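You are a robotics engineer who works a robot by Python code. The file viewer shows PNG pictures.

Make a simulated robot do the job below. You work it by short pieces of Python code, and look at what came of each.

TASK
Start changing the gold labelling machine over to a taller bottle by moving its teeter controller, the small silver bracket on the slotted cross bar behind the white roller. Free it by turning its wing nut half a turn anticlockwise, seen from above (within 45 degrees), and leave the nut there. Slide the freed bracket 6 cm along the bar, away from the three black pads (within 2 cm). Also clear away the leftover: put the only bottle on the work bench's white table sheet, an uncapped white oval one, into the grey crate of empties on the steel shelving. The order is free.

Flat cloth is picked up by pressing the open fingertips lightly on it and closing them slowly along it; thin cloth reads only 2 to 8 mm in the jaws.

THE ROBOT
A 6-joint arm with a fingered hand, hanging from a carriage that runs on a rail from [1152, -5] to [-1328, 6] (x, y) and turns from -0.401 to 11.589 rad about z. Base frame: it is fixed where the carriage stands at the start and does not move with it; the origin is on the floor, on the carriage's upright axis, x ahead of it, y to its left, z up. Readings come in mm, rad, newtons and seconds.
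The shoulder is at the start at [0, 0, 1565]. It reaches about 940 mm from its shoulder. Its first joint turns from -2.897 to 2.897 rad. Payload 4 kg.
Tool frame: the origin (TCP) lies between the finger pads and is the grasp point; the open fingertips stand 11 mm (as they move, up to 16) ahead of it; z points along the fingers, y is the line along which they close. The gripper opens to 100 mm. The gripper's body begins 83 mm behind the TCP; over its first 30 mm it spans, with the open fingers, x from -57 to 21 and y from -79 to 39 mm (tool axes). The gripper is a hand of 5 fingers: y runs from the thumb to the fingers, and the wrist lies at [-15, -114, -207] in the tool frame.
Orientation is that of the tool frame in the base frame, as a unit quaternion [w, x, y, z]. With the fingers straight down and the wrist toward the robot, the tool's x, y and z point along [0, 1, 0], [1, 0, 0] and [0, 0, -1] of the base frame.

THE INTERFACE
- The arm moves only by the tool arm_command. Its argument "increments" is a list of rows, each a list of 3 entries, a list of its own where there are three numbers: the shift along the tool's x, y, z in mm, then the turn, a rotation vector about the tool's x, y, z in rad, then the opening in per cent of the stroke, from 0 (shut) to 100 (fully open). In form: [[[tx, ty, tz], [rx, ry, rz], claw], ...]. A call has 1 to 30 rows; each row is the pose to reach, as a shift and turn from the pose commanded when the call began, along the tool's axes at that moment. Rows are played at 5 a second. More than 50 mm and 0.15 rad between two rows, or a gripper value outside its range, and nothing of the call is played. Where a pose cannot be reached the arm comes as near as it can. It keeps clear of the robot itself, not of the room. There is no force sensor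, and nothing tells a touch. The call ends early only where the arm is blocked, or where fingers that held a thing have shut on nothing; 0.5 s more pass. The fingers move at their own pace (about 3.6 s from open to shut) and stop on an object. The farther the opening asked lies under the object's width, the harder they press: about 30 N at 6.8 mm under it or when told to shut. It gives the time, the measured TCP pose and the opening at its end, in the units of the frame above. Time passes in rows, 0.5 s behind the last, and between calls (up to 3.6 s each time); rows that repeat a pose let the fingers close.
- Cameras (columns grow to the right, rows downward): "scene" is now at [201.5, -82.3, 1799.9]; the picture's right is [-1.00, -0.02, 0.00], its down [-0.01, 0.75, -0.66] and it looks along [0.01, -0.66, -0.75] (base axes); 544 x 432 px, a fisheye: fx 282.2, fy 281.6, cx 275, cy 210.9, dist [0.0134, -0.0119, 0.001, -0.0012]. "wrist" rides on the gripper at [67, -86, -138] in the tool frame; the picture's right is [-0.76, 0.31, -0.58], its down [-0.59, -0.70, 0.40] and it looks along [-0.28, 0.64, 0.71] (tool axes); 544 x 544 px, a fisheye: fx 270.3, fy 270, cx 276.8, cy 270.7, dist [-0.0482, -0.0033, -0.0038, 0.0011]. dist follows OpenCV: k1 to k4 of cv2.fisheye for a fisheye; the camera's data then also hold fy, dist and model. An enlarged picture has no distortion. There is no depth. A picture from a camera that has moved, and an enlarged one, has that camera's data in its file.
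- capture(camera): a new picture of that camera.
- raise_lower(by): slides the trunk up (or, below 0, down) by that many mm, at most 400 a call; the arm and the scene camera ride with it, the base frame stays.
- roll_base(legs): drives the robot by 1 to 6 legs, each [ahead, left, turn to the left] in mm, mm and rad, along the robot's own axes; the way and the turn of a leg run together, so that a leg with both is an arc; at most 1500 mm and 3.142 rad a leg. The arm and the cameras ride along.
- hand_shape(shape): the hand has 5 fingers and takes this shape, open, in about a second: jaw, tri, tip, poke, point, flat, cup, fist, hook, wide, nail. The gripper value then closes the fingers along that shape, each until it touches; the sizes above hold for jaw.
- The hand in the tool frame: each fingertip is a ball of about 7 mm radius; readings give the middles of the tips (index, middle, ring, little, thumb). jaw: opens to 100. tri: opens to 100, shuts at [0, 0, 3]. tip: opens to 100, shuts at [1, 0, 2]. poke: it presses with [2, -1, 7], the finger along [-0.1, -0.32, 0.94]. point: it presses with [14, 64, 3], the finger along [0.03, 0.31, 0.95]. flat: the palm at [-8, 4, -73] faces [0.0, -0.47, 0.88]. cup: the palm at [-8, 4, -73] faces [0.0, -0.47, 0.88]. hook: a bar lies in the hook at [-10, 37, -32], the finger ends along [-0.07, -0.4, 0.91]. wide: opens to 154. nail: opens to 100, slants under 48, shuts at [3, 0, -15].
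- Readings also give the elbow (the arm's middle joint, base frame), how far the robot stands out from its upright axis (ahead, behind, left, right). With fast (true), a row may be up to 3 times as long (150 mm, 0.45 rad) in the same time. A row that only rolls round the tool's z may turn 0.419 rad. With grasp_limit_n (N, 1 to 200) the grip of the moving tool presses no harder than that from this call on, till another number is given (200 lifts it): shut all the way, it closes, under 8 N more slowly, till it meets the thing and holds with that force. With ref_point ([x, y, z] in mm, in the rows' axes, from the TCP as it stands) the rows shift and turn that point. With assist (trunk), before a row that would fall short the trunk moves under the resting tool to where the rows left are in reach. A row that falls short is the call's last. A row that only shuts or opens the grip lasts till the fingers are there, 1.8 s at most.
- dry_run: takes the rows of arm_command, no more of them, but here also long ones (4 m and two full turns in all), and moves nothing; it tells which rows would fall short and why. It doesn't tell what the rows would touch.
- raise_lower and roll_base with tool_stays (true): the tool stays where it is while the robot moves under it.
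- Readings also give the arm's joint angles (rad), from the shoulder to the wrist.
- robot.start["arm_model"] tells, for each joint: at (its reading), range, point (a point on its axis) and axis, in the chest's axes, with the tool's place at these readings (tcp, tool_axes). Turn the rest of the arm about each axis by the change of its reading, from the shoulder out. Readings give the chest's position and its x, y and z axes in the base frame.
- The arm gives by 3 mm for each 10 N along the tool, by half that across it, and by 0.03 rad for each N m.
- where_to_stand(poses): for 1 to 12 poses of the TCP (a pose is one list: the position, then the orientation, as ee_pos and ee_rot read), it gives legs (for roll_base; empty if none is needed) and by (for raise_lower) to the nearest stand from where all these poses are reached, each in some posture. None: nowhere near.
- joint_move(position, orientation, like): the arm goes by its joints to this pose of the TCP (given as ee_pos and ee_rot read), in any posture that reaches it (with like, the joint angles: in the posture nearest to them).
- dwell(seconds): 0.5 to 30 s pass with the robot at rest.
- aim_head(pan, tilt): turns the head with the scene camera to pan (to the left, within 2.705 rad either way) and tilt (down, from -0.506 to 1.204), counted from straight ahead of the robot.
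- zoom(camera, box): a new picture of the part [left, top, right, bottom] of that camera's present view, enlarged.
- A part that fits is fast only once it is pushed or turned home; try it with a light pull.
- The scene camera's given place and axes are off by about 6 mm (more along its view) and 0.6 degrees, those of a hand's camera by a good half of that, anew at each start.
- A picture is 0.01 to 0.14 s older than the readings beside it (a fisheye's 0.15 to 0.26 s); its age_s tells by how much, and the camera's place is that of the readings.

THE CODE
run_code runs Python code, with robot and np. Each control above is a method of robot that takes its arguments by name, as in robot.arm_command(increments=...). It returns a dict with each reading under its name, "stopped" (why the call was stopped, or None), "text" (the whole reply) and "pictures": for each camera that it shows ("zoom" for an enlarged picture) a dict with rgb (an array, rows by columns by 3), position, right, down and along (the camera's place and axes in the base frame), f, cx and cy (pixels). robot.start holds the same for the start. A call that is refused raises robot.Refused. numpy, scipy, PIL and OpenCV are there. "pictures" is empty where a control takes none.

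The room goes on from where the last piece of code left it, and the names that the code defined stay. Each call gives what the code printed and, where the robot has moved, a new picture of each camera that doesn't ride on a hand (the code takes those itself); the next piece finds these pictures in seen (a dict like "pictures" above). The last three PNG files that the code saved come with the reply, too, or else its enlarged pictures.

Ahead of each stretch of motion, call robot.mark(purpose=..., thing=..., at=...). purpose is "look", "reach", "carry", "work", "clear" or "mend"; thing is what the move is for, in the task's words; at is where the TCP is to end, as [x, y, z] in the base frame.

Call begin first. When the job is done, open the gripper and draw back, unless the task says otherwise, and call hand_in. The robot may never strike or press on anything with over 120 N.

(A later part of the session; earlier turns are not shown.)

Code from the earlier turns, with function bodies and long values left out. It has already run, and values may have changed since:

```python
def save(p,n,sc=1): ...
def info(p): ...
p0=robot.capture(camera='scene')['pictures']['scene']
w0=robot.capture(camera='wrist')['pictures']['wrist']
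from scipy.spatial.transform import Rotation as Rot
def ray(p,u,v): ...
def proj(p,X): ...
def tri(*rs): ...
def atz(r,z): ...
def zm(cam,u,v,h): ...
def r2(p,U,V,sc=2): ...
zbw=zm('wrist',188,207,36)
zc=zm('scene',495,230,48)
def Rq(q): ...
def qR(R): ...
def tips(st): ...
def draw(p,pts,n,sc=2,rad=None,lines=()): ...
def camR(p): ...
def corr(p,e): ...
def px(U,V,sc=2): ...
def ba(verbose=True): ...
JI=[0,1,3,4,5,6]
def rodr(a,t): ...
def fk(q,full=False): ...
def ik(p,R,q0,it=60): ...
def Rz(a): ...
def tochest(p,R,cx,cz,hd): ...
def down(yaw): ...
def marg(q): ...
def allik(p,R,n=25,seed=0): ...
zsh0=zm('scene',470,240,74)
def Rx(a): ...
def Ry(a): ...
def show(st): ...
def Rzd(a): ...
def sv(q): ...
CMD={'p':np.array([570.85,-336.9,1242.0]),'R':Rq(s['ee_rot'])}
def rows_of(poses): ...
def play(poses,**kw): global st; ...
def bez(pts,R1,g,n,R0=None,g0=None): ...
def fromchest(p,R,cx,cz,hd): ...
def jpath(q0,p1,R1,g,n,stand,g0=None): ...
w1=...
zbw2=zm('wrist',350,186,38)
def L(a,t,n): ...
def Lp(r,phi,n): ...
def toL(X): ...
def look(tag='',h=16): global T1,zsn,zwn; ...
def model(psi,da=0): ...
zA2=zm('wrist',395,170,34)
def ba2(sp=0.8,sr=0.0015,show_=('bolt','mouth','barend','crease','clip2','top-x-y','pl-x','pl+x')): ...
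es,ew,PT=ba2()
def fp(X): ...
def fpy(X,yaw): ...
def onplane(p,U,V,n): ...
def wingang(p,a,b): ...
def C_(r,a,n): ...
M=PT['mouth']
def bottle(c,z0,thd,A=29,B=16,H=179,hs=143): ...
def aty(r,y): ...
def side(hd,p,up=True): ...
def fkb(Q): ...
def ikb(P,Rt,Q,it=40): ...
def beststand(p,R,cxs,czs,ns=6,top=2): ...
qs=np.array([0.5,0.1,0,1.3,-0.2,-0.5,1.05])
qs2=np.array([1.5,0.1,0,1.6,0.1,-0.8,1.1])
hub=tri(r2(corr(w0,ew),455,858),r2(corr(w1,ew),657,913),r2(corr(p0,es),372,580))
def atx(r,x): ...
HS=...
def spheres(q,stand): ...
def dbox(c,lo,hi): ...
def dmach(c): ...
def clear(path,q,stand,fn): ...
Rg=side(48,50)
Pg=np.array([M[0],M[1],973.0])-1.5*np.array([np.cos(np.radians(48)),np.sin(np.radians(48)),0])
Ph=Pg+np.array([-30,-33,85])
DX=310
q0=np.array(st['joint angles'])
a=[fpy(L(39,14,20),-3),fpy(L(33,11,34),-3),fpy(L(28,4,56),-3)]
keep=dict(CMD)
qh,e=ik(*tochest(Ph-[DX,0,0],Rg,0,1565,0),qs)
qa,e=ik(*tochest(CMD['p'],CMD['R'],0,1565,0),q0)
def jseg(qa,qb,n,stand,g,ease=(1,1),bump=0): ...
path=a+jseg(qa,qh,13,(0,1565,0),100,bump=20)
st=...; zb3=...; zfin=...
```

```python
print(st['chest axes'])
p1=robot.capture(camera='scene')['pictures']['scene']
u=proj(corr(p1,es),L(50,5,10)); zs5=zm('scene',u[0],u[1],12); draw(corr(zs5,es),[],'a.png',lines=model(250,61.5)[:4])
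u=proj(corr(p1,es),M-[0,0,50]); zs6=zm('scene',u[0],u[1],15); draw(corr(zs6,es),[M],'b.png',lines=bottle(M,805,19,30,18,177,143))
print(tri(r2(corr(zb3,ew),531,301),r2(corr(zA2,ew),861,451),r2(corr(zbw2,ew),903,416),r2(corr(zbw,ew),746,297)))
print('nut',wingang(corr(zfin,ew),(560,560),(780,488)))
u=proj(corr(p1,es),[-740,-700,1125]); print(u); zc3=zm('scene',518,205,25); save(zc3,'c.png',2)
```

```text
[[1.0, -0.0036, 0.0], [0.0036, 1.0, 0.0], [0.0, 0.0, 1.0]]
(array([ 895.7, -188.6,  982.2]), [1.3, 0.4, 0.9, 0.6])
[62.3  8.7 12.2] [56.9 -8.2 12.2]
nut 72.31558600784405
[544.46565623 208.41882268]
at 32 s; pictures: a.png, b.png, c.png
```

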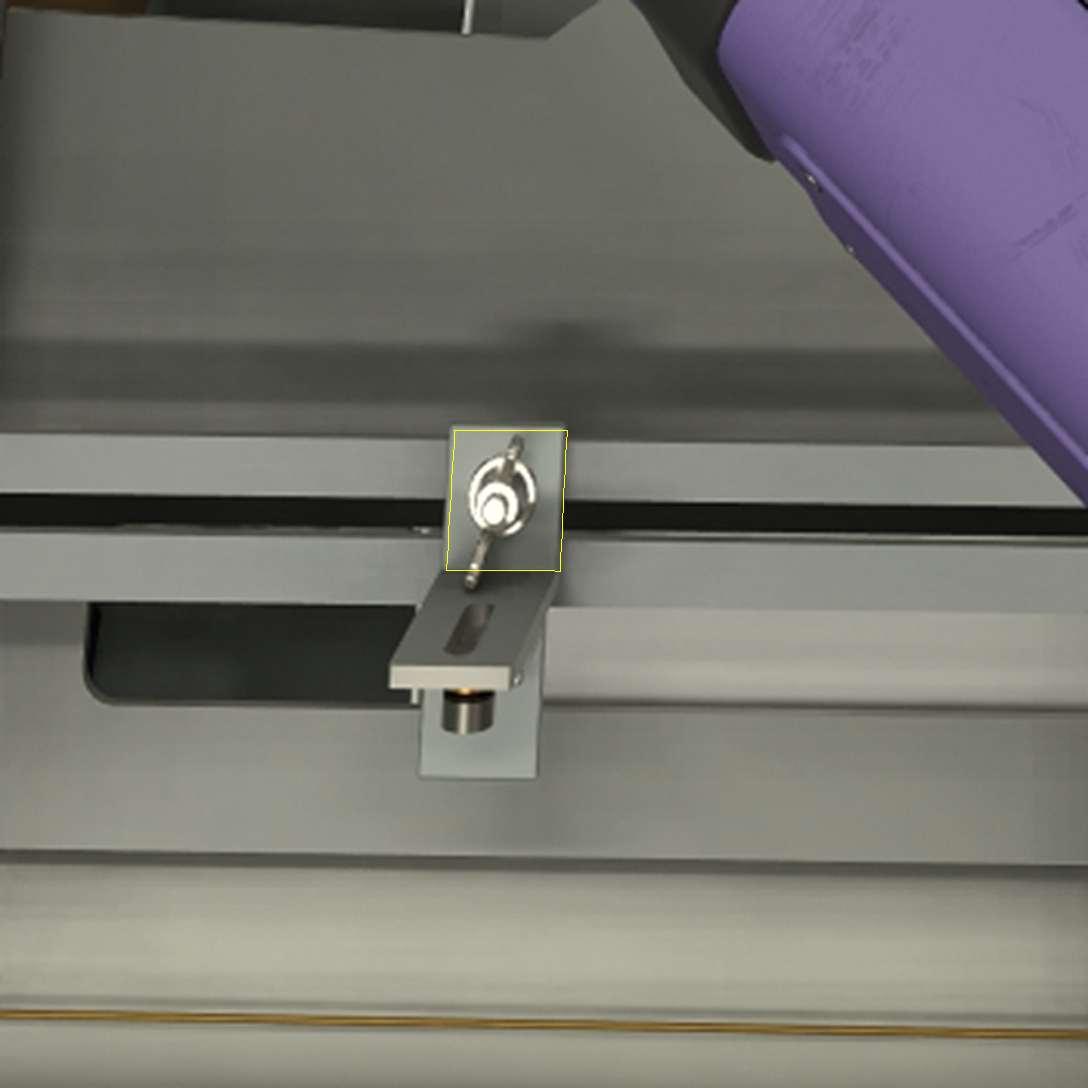

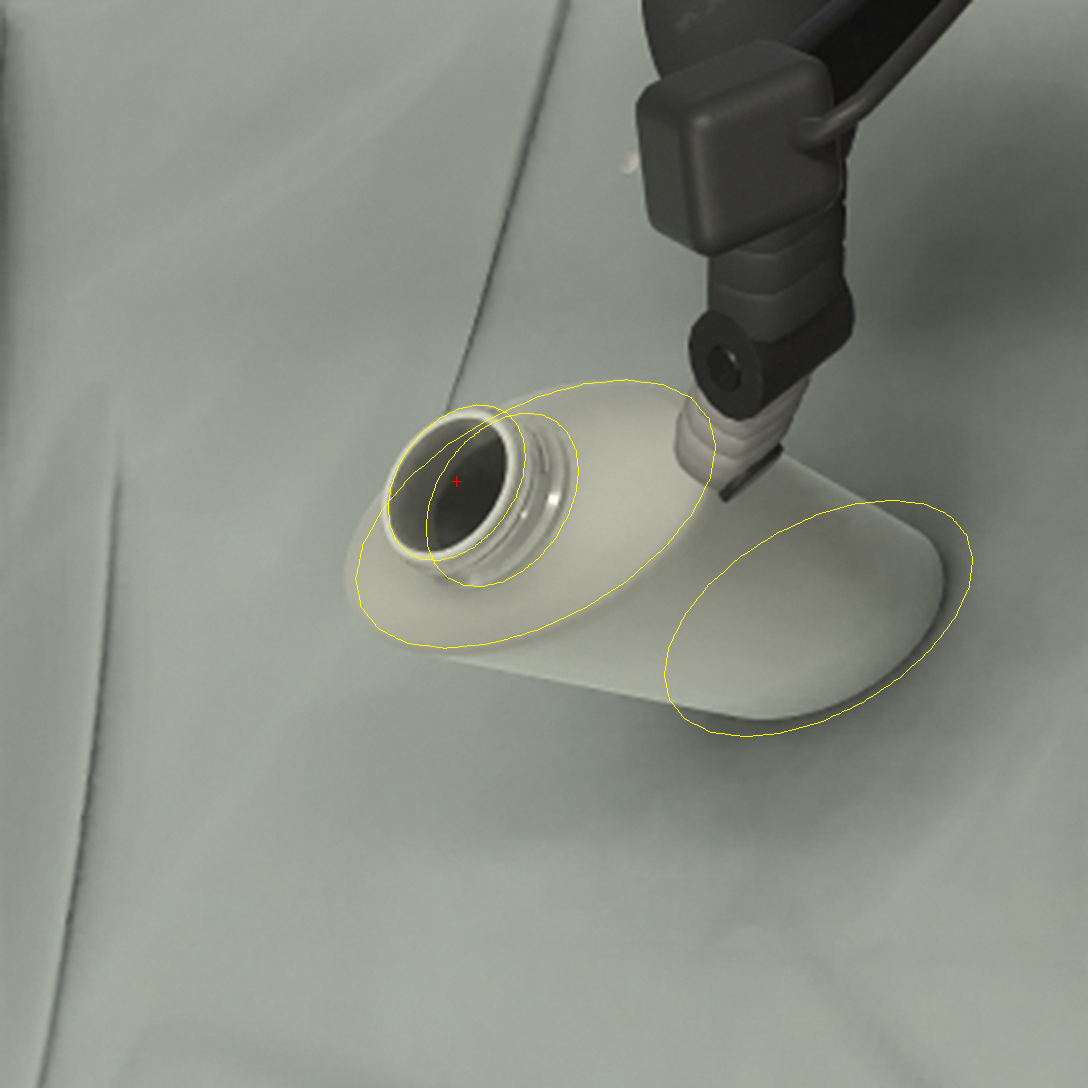

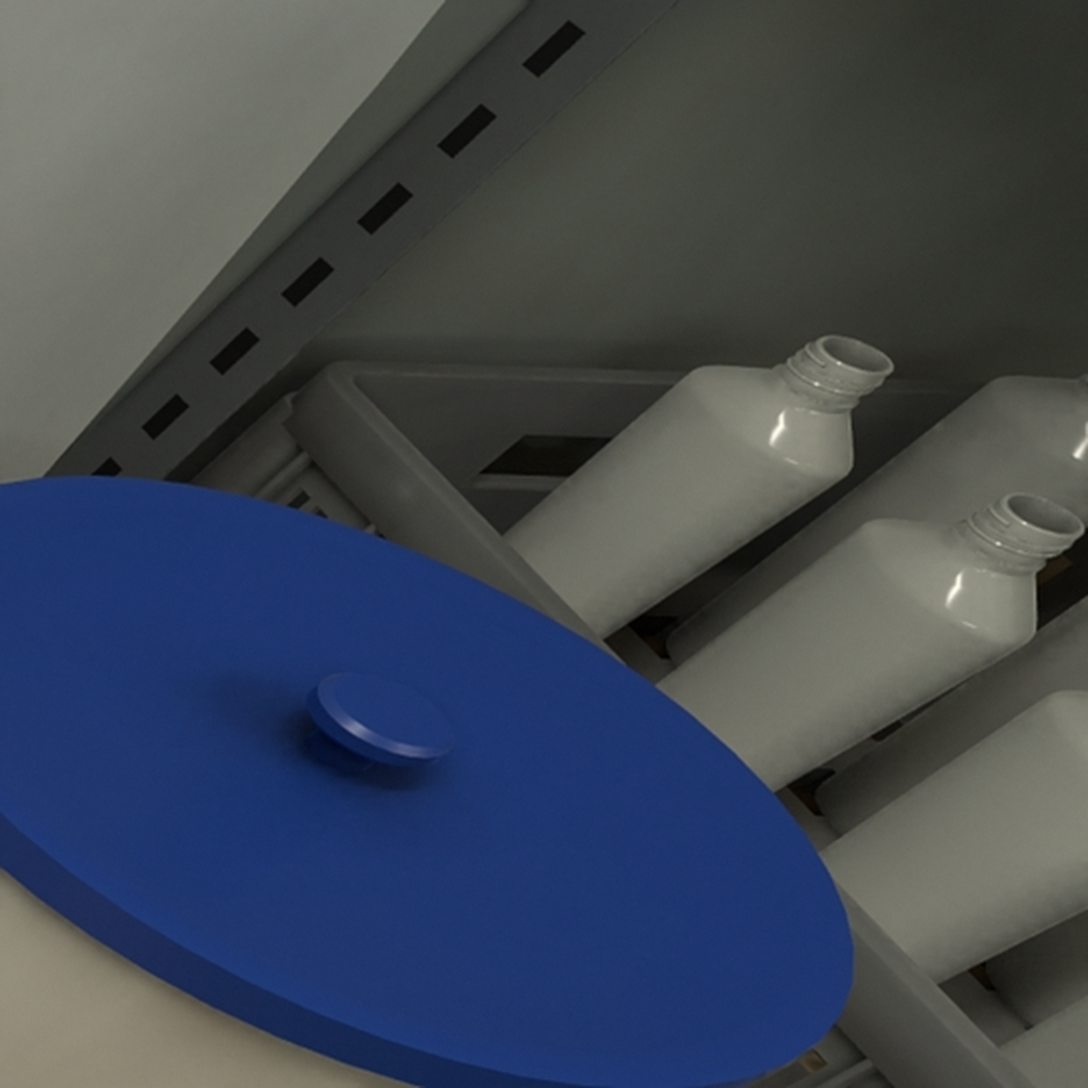

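```python
print('crate mouths',tri(r2(corr(zc,es),417,236),r2(corr(zc3,es),855,354)),tri(r2(corr(zc,es),495,329),r2(corr(zc3,es),1042,514)))
print('lid knob',tri(r2(corr(zsh0,es),216,405),r2(corr(zc3,es),385,715)))
M=np.array([895.7,-188.6,982.2])
CMD['p']=CMD['p']+np.array([309.4,-2.8,0]); CMD['R']=Rz(-0.002)@CMD['R']
Pg=np.array([M[0],M[1],973.5])-1.5*np.array([np.cos(np.radians(48)),np.sin(np.radians(48)),0])
path=bez([CMD['p'],Pg+[-8,-9,35],Pg],Rg,48,8,g0=100)
robot.mark(purpose='reach',thing='white oval bottle',at=Pg.tolist())
play(path); T1=tips(st); print((T1-M).round(1), st['chest axes'])
w3=robot.capture(camera='wrist')['pictures']['wrist']
u=proj(corr(w3,ew),M-[0,0,10]); z=zm('wrist',u[0],u[1],60); draw(corr(z,ew),T1[[0,1,4]],'a.png',rad=7,lines=bottle(M,805,19,30,18,177,143)[48:])
u=proj(corr(p1,es),M-[0,0,10]); z=zm('scene',u[0],u[1],15); draw(corr(z,es),T1[[0,1,4]],'b.png',rad=7)
```

```text
crate mouths (array([-708.7, -795.7, 1151.3]), [0.1, 0.1]) (array([-702.3, -712.1, 1151.7]), [0.1, 0.1])
lid knob (array([-244.5, -526. , 1266.7]), [0.3, 0.3])
{'stopped': None, 'time': 34.6, 'ee_pos': [894.5, -191.0, 972.8], 'ee_rot': [-0.138, 0.859, 0.381, 0.314], 'finger_gap': 51.3, 'fingertips': [[8.1, 31.0, 4.8], [-9.0, 32.0, 3.8], [-23.5, -16.6, -40.5], [-32.9, -15.7, -48.0], [0.4, -35.0, 3.1]], 'joint angles': [0.572, 0.325, 0.0, 1.031, -0.48, -0.469, 0.826], 'robot x, y, heading': [308.8, -4.9, -0.003], 'chest position': [309.8, -1.7, 1565.0]}
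err [-0.2 -1.3 -0.7] [-0.01 -0.16 -0.21]
[[ 28.  -16.3  -7.8]
 [ 19.5 -27.2 -18. ]
 [-43.1 -23.9   6.4]
 [-50.5 -33.4   6.1]
 [-25.6  22.8 -11.6]] [[1.0, -0.0036, 0.0], [0.0036, 1.0, 0.0], [0.0, 0.0, 1.0]]
at 35 s; pictures: scene, a.png, b.png
```

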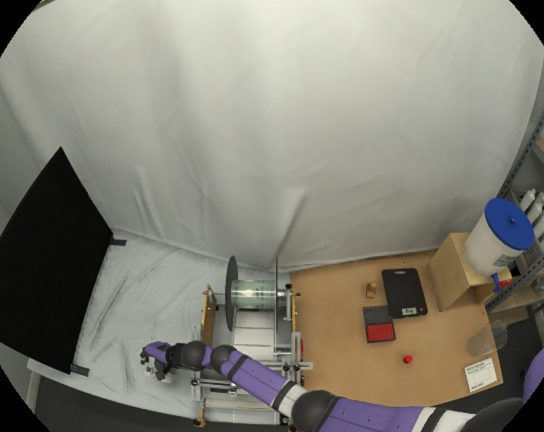

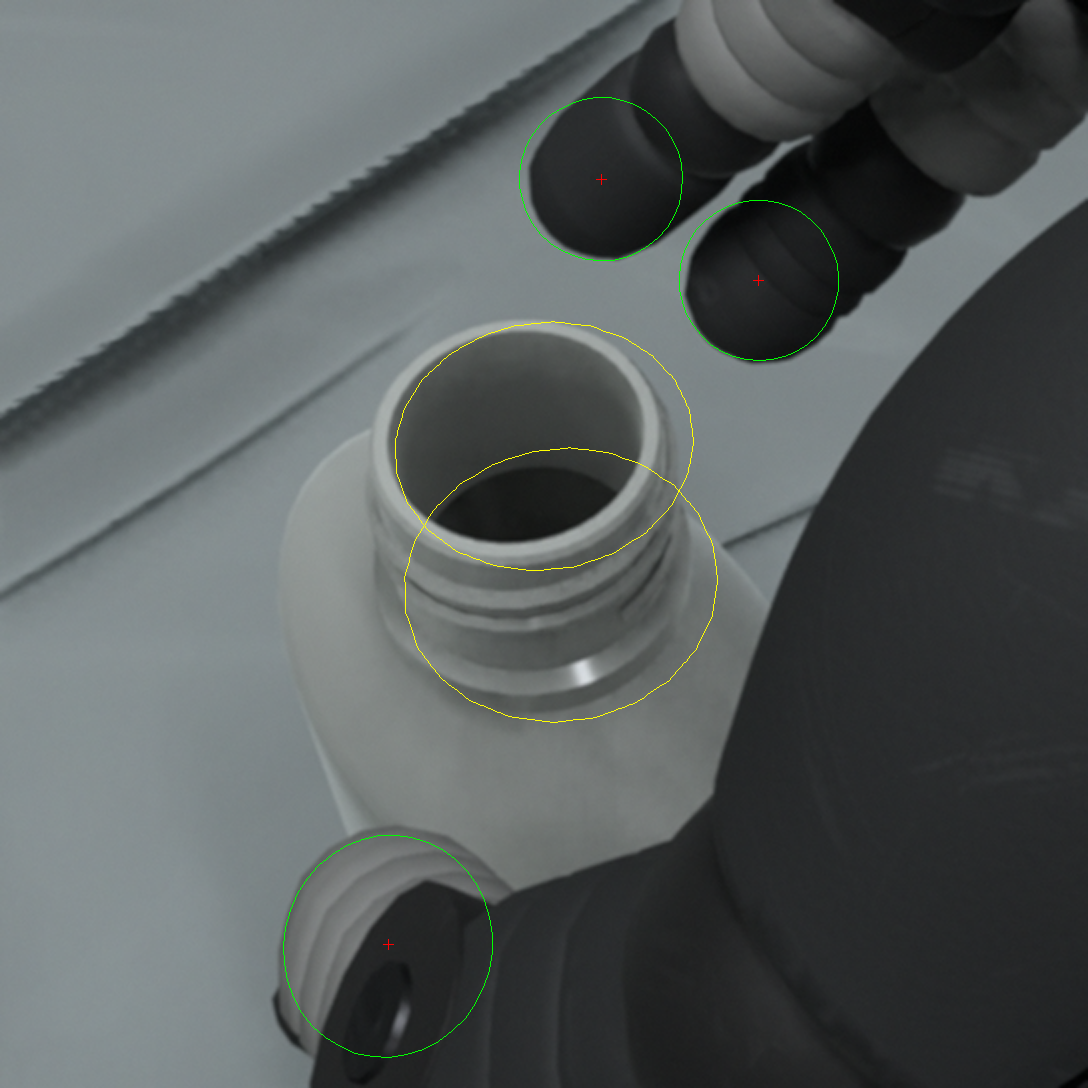

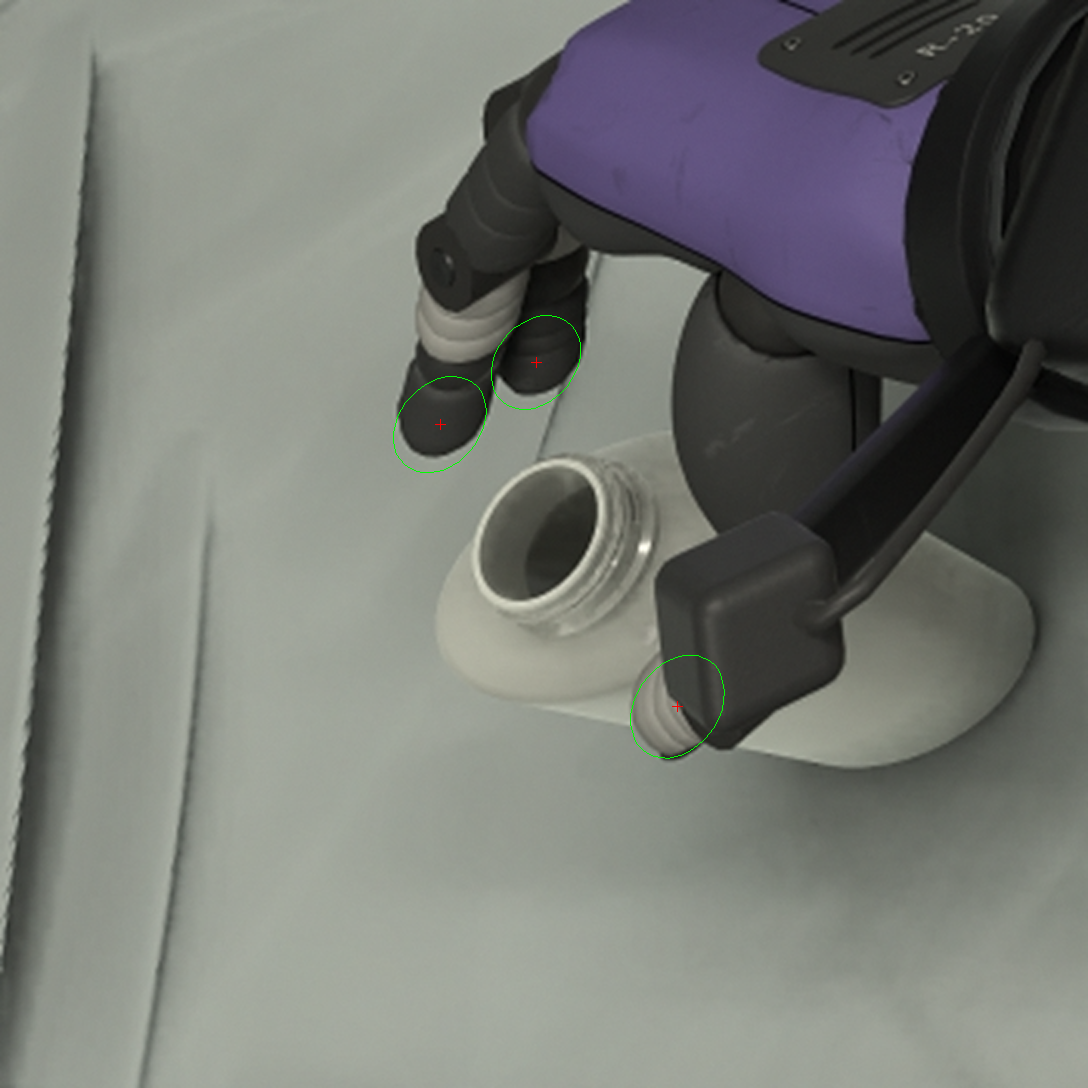

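```python
Pg2=Pg+[0.2,1.8,0.5]
robot.mark(purpose='reach',thing='white oval bottle',at=Pg2.tolist())
play([(Pg2,Rg,40),(Pg2,Rg,0)],grasp_limit_n=15); T1=tips(st); print((T1-M).round(1))
stG=st
w3=robot.capture(camera='wrist')['pictures']['wrist']
zg=zm('wrist',270,330,60); draw(corr(zg,ew),T1[[0,1,4]],'a.png',rad=7,lines=bottle(M,805,19,30,18,177,143)[48:])
u=proj(corr(p1,es),M-[0,0,10]); z=zm('scene',u[0],u[1],15); draw(corr(z,es),T1[[0,1,4]],'b.png',rad=7)
```

```text
{'stopped': None, 'time': 36.5, 'ee_pos': [894.0, -188.2, 972.6], 'ee_rot': [-0.138, 0.859, 0.381, 0.313], 'finger_gap': 16.3, 'fingertips': [[7.7, 12.6, 3.3], [-9.4, 12.0, 3.7], [-22.3, -17.9, -47.1], [-31.6, -16.2, -55.7], [0.0, -18.1, 2.9]], 'joint angles': [0.569, 0.319, 0.0, 1.042, -0.476, -0.475, 0.827], 'robot x, y, heading': [308.8, -4.9, -0.003], 'chest position': [310.1, -2.1, 1565.7]}
err [-0.9 -0.3 -1.4] [-0.05 -0.06 -0.19]
[[ 13.   -2.1  -7.2]
 [  4.  -11.2 -18.5]
 [-46.8 -22.6  12.1]
 [-54.  -33.2  12.7]
 [-13.9  13.9 -11.8]]
at 36 s; pictures: scene, a.png, b.png
```

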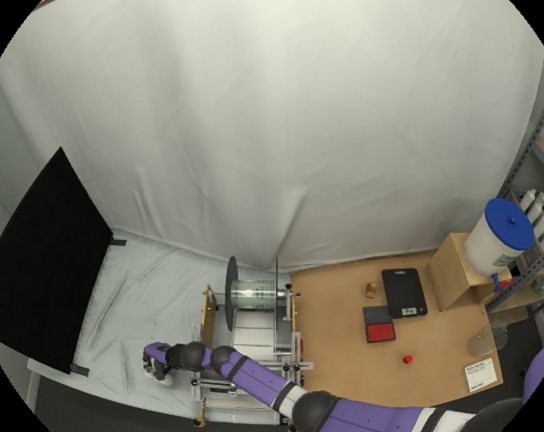

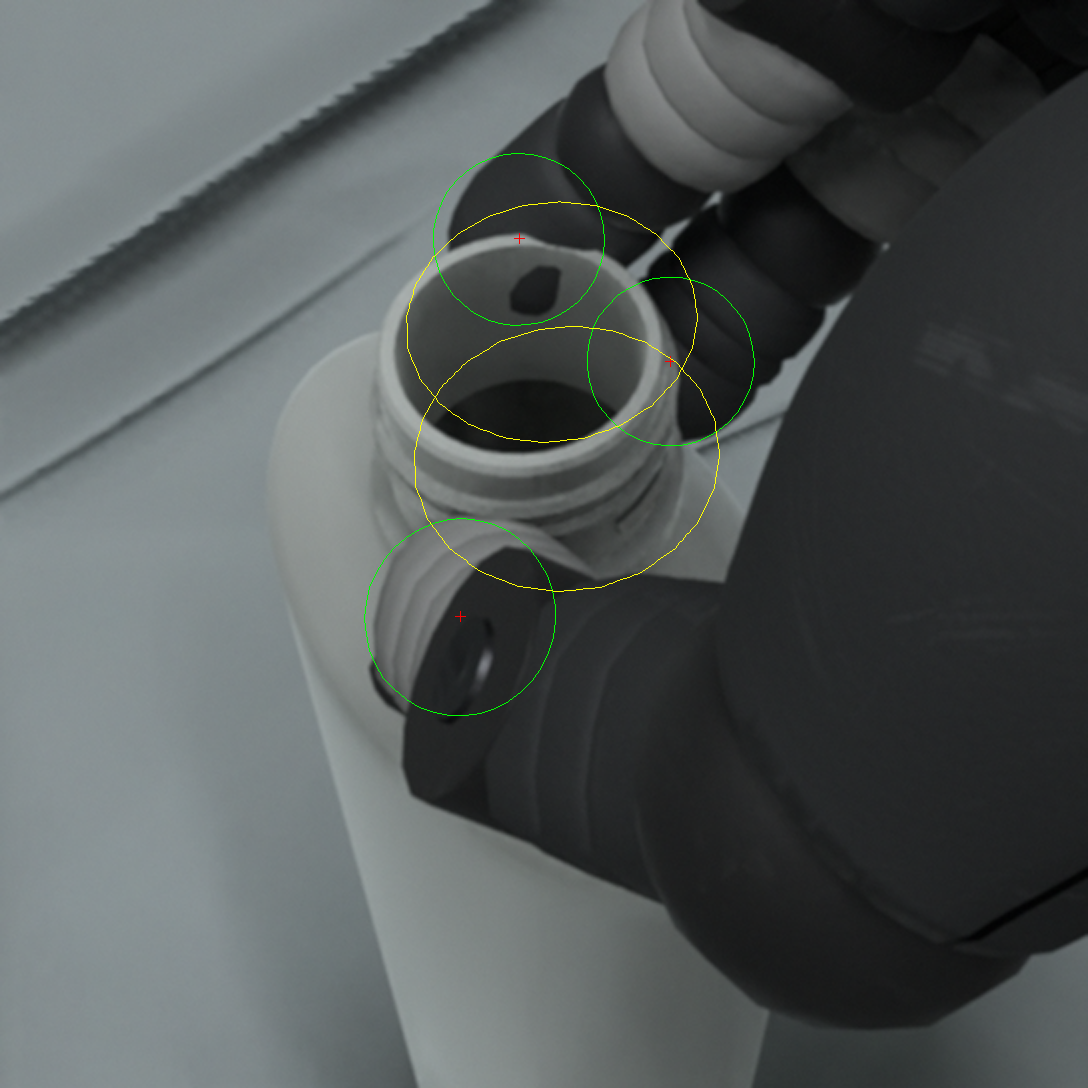

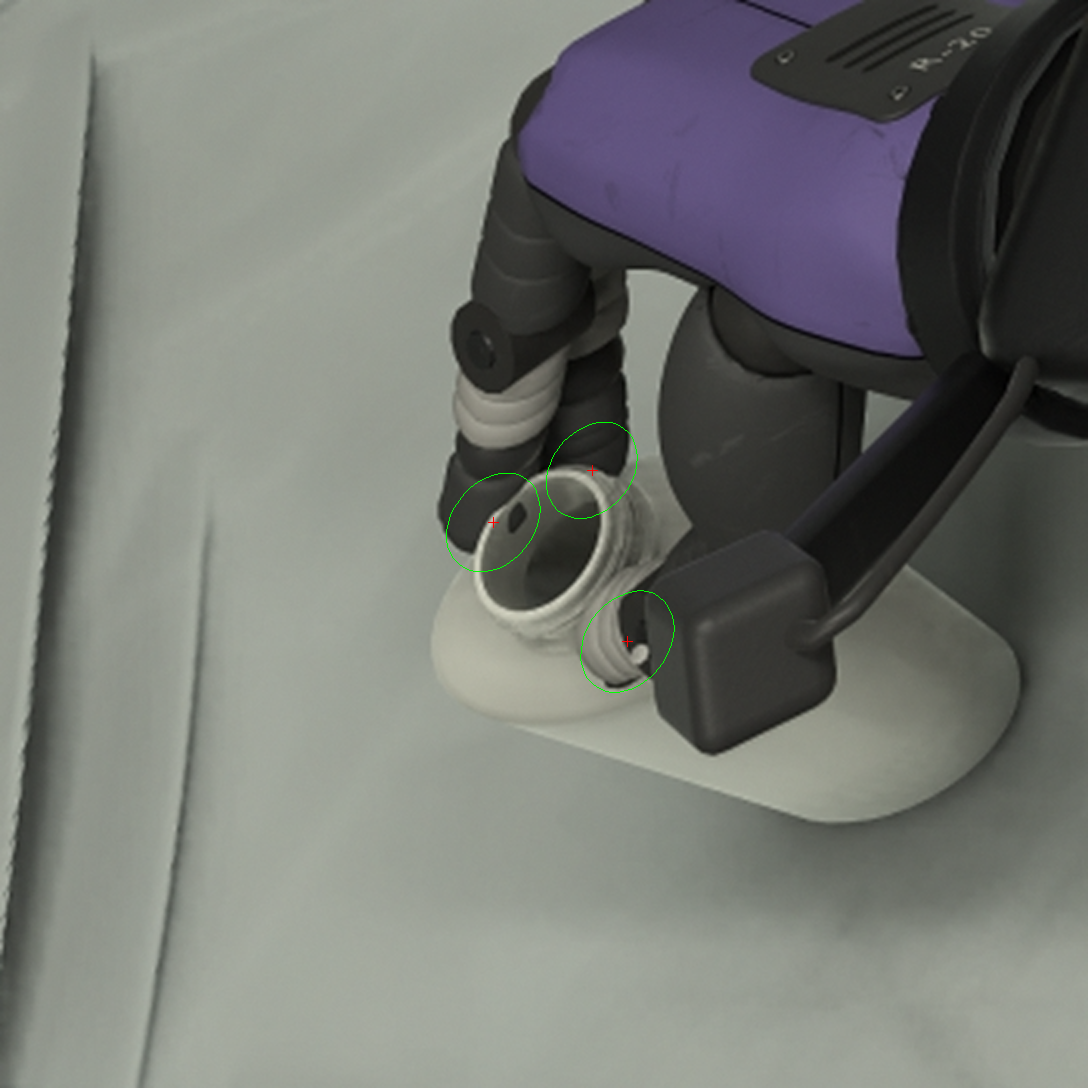

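```python
Rt=side(15,50); Pt=np.array([860,-130,1160.])
path=bez([CMD['p'],CMD['p']+[0,5,110],Pt],Rt,0,10)
clear(path,np.array(st['joint angles']),(310,1565,0),dmach)
d=robot.dry_run(increments=rows_of(path)); print(d['text'])
if 'every row is in reach' in d['text']:
    robot.mark(purpose='carry',thing='white oval bottle',at=[860,-130,1238])
    play(path)
    c0=np.array(st['chest position'])
    st=robot.raise_lower(by=78); show(st); CMD['p']=CMD['p']+np.array(st['chest position'])-c0
    zg2=zm('wrist',270,330,60); save(zg2,'a.png',2)
    w4=robot.capture(camera='wrist')['pictures']['wrist']; save(w4,'c.png',2)
    p2=robot.capture(camera='scene')['pictures']['scene']
    u=proj(corr(p2,es),np.array(st['ee_pos'])-[0,0,70]); zs7=zm('scene',u[0],min(u[1],400),30); save(zs7,'b.png',2); stL=st
```

```text
[ 895. -187.  988.] [ 0.56  0.29  1.14 -0.45 -0.53  0.87] 0.0 (42, 'h15', 'deck')
[ 894. -185. 1007.] [ 0.53  0.25  1.26 -0.39 -0.6   0.92] 0.0 (59, 'h15', 'deck')
[ 893. -182. 1028.] [ 0.49  0.21  1.38 -0.32 -0.67  0.95] 0.0 (71, 'h13', 'deck')
[ 890. -177. 1052.] [ 0.44  0.17  1.5  -0.21 -0.76  0.97] 0.0 (87, 'h8', 'deck')
[ 886. -171. 1076.] [ 0.37  0.15  1.6  -0.07 -0.84  0.96] 0.0 (103, 'h8', 'deck')
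[ 881. -163. 1098.] [ 0.29  0.13  1.7   0.12 -0.91  0.91] 0.0 (120, 'h9', 'deck')
[ 876. -154. 1119.] [ 0.2   0.12  1.77  0.36 -0.96  0.81] 0.0 (133, 'h9', 'deck')
[ 870. -145. 1136.] [ 0.1   0.14  1.82  0.62 -1.    0.67] 0.0 (146, 'h9', 'deck')
[ 864. -137. 1150.] [ 0.02  0.16  1.85  0.86 -1.    0.53] 0.0 (159, 'h9', 'deck')
[ 860. -130. 1160.] [-0.03  0.19  1.87  1.03 -0.99  0.42] 0.0 (167, 'h9', 'knobR')
every row is in reach
fingertips at the last pose, as now bent (base frame): [[871.0, -141.0, 1161.0], [859.0, -143.0, 1149.0], [809.0, -125.0, 1179.0], [797.0, -130.0, 1180.0], [857.0, -113.0, 1156.0]]
{'stopped': None, 'time': 38.9, 'ee_pos': [858.3, -129.6, 1158.4], 'ee_rot': [-0.046, 0.93, 0.123, 0.344], 'finger_gap': 15.5, 'fingertips': [[7.7, 12.6, 3.3], [-9.4, 12.0, 3.7], [-22.4, -19.5, -53.7], [-30.9, -17.0, -63.4], [0.0, -18.1, 2.9]], 'joint angles': [-0.028, 0.173, 0.0, 1.874, 1.004, -0.991, 0.45], 'robot x, y, heading': [308.8, -4.9, -0.003], 'chest position': [310.1, -2.1, 1565.7]}
err [-1.7  0.4 -1.6] [ 0.21 -0.57  0.09]
{'stopped': None, 'time': 40.4, 'ee_pos': [859.5, -130.7, 1236.6], 'ee_rot': [-0.045, 0.931, 0.123, 0.34], 'finger_gap': 15.5, 'fingertips': [[7.7, 12.6, 3.3], [-9.4, 12.0, 3.7], [-22.4, -19.5, -53.7], [-30.9, -17.0, -63.4], [0.0, -18.1, 2.9]], 'joint angles': [-0.028, 0.178, 0.0, 1.871, 1.014, -0.995, 0.436], 'robot x, y, heading': [308.8, -4.9, -0.003], 'chest position': [310.2, -0.9, 1643.0]}
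at 40 s; pictures: scene, a.png, c.png, b.png
```

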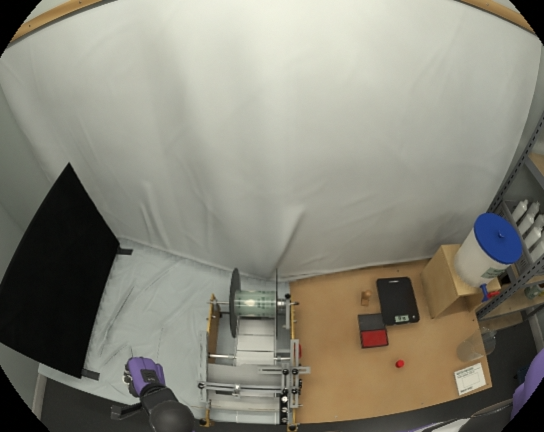

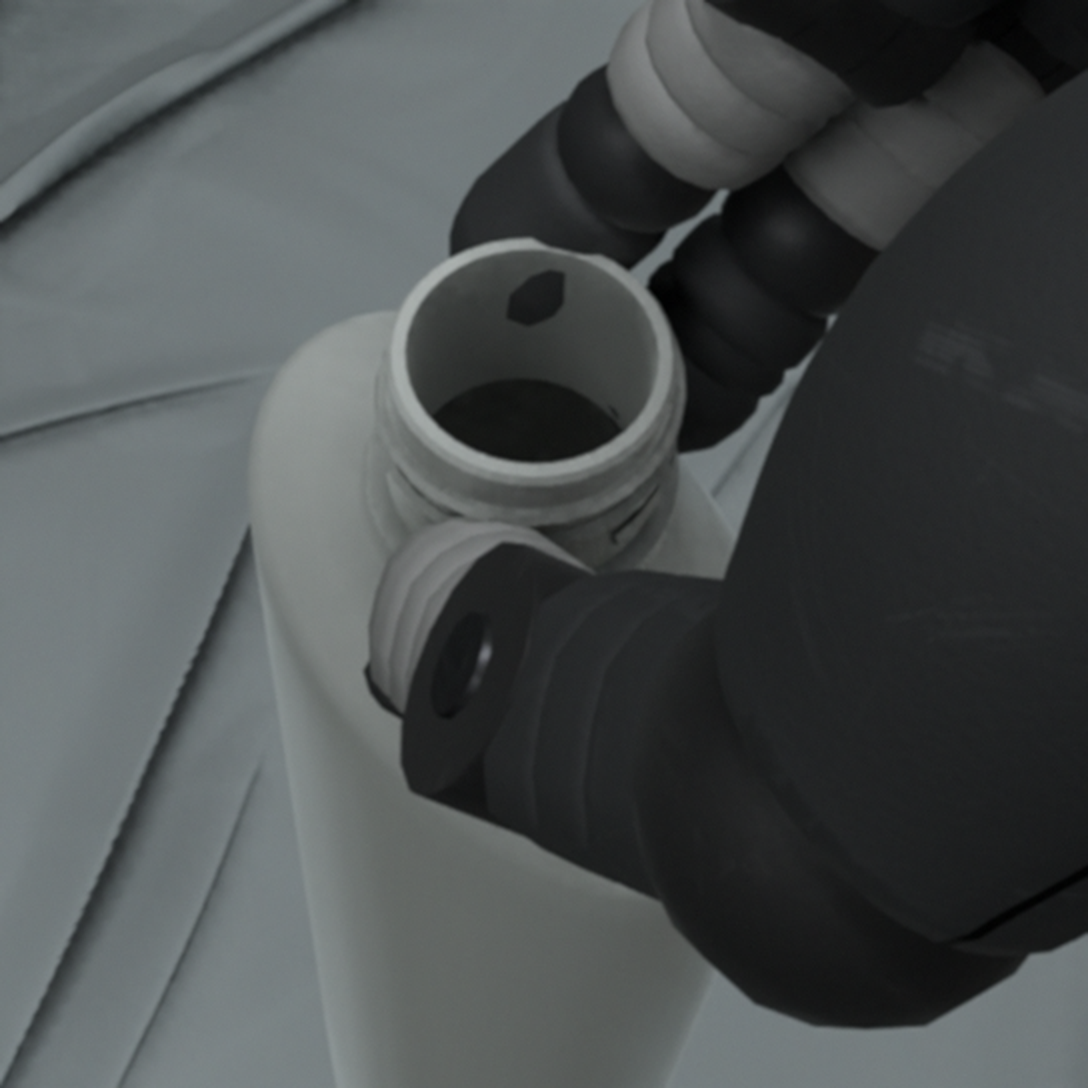

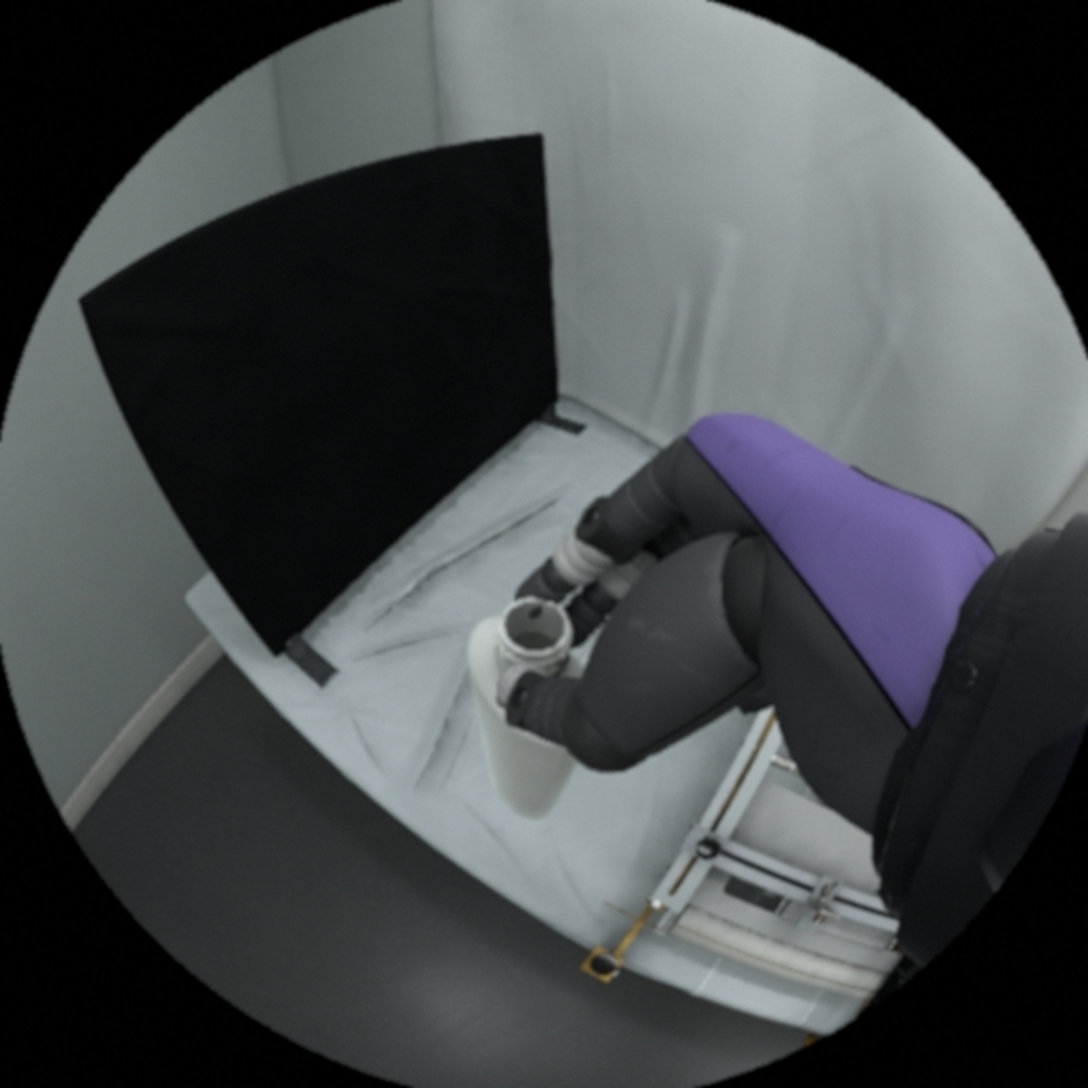

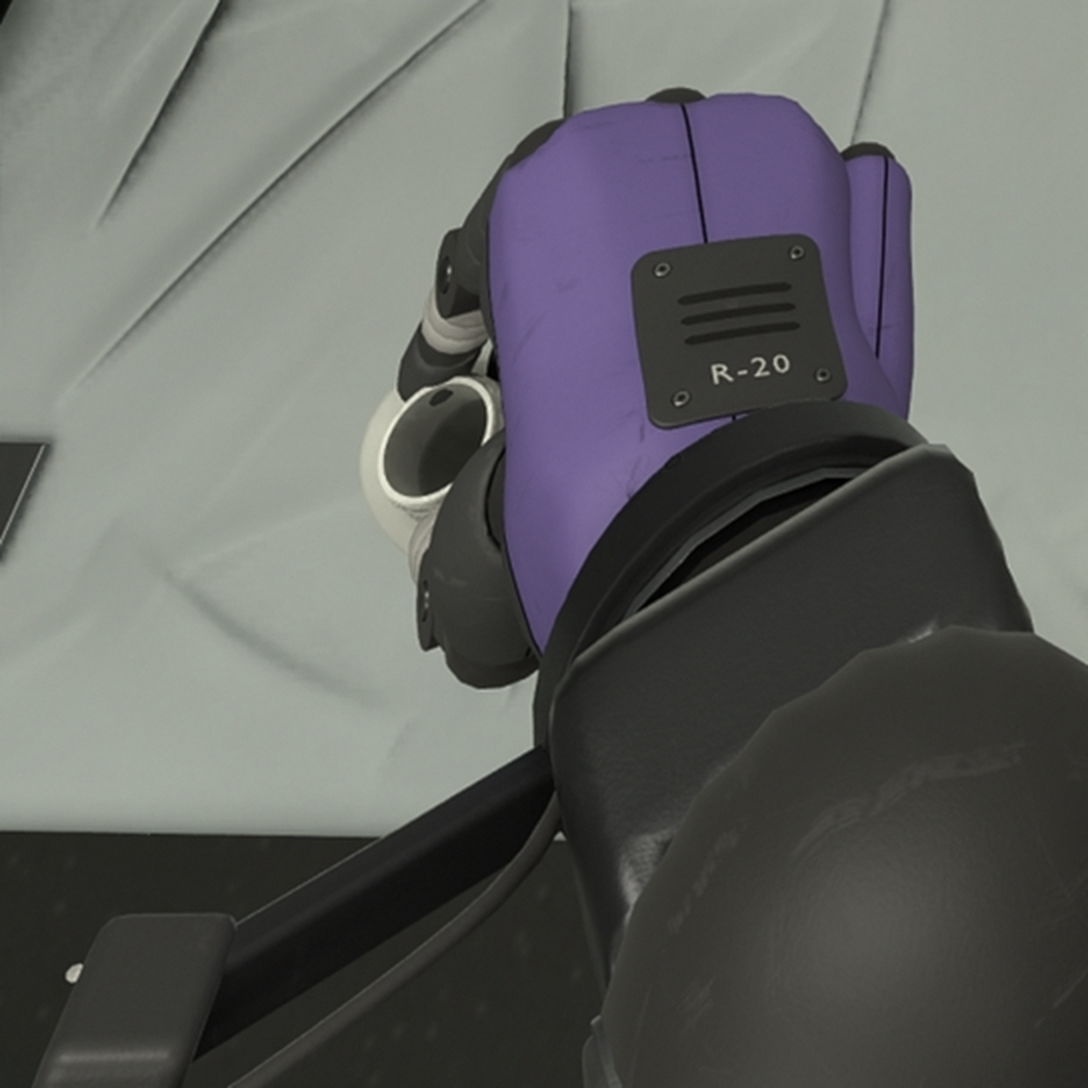

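```python
robot.mark(purpose='carry',thing='white oval bottle',at=[-280,-125,1238])
c0=np.array(st['chest position']); a0=np.array(st['chest axes']).T
st=robot.roll_base(legs=[[-1140,0,0]]); show(st); print(st['chest axes'])
a1=np.array(st['chest axes']).T; dR=Rot.from_matrix(a1@a0.T).as_matrix()
CMD['p']=np.array(st['chest position'])+dR@(CMD['p']-c0); CMD['R']=dR@CMD['R']; print(CMD['p'])
stT=st
zg3=zm('wrist',268,352,62); save(zg3,'a.png',2)
p3=robot.capture(camera='scene')['pictures']['scene']
u=proj(corr(p3,es),[-760,-540,1050]); zc4=zm('scene',u[0],u[1],62); save(zc4,'b.png',2)
zc5=zm('scene',310,250,130); save(zc5,'c.png',2)
```

```text
{'stopped': None, 'time': 46.2, 'ee_pos': [-299.5, -126.2, 1236.1], 'ee_rot': [-0.045, 0.931, 0.123, 0.34], 'finger_gap': 14.3, 'fingertips': [[9.2, 13.0, 3.3], [-8.6, 10.7, 3.8], [-22.4, -19.5, -53.7], [-30.9, -17.0, -63.4], [0.3, -16.9, 2.1]], 'joint angles': [-0.03, 0.18, 0.0, 1.871, 1.018, -0.995, 0.433], 'robot x, y, heading': [-846.0, 5.4, -0.006], 'chest position': [-849.1, 3.5, 1642.5]}
[[1.0, -0.0043, -0.0002], [0.0043, 1.0, 0.0], [0.0002, 0.0, 1.0]]
[-299.37081356 -124.78471812 1236.6899919 ]
at 46 s; pictures: scene, a.png, b.png, c.png
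```

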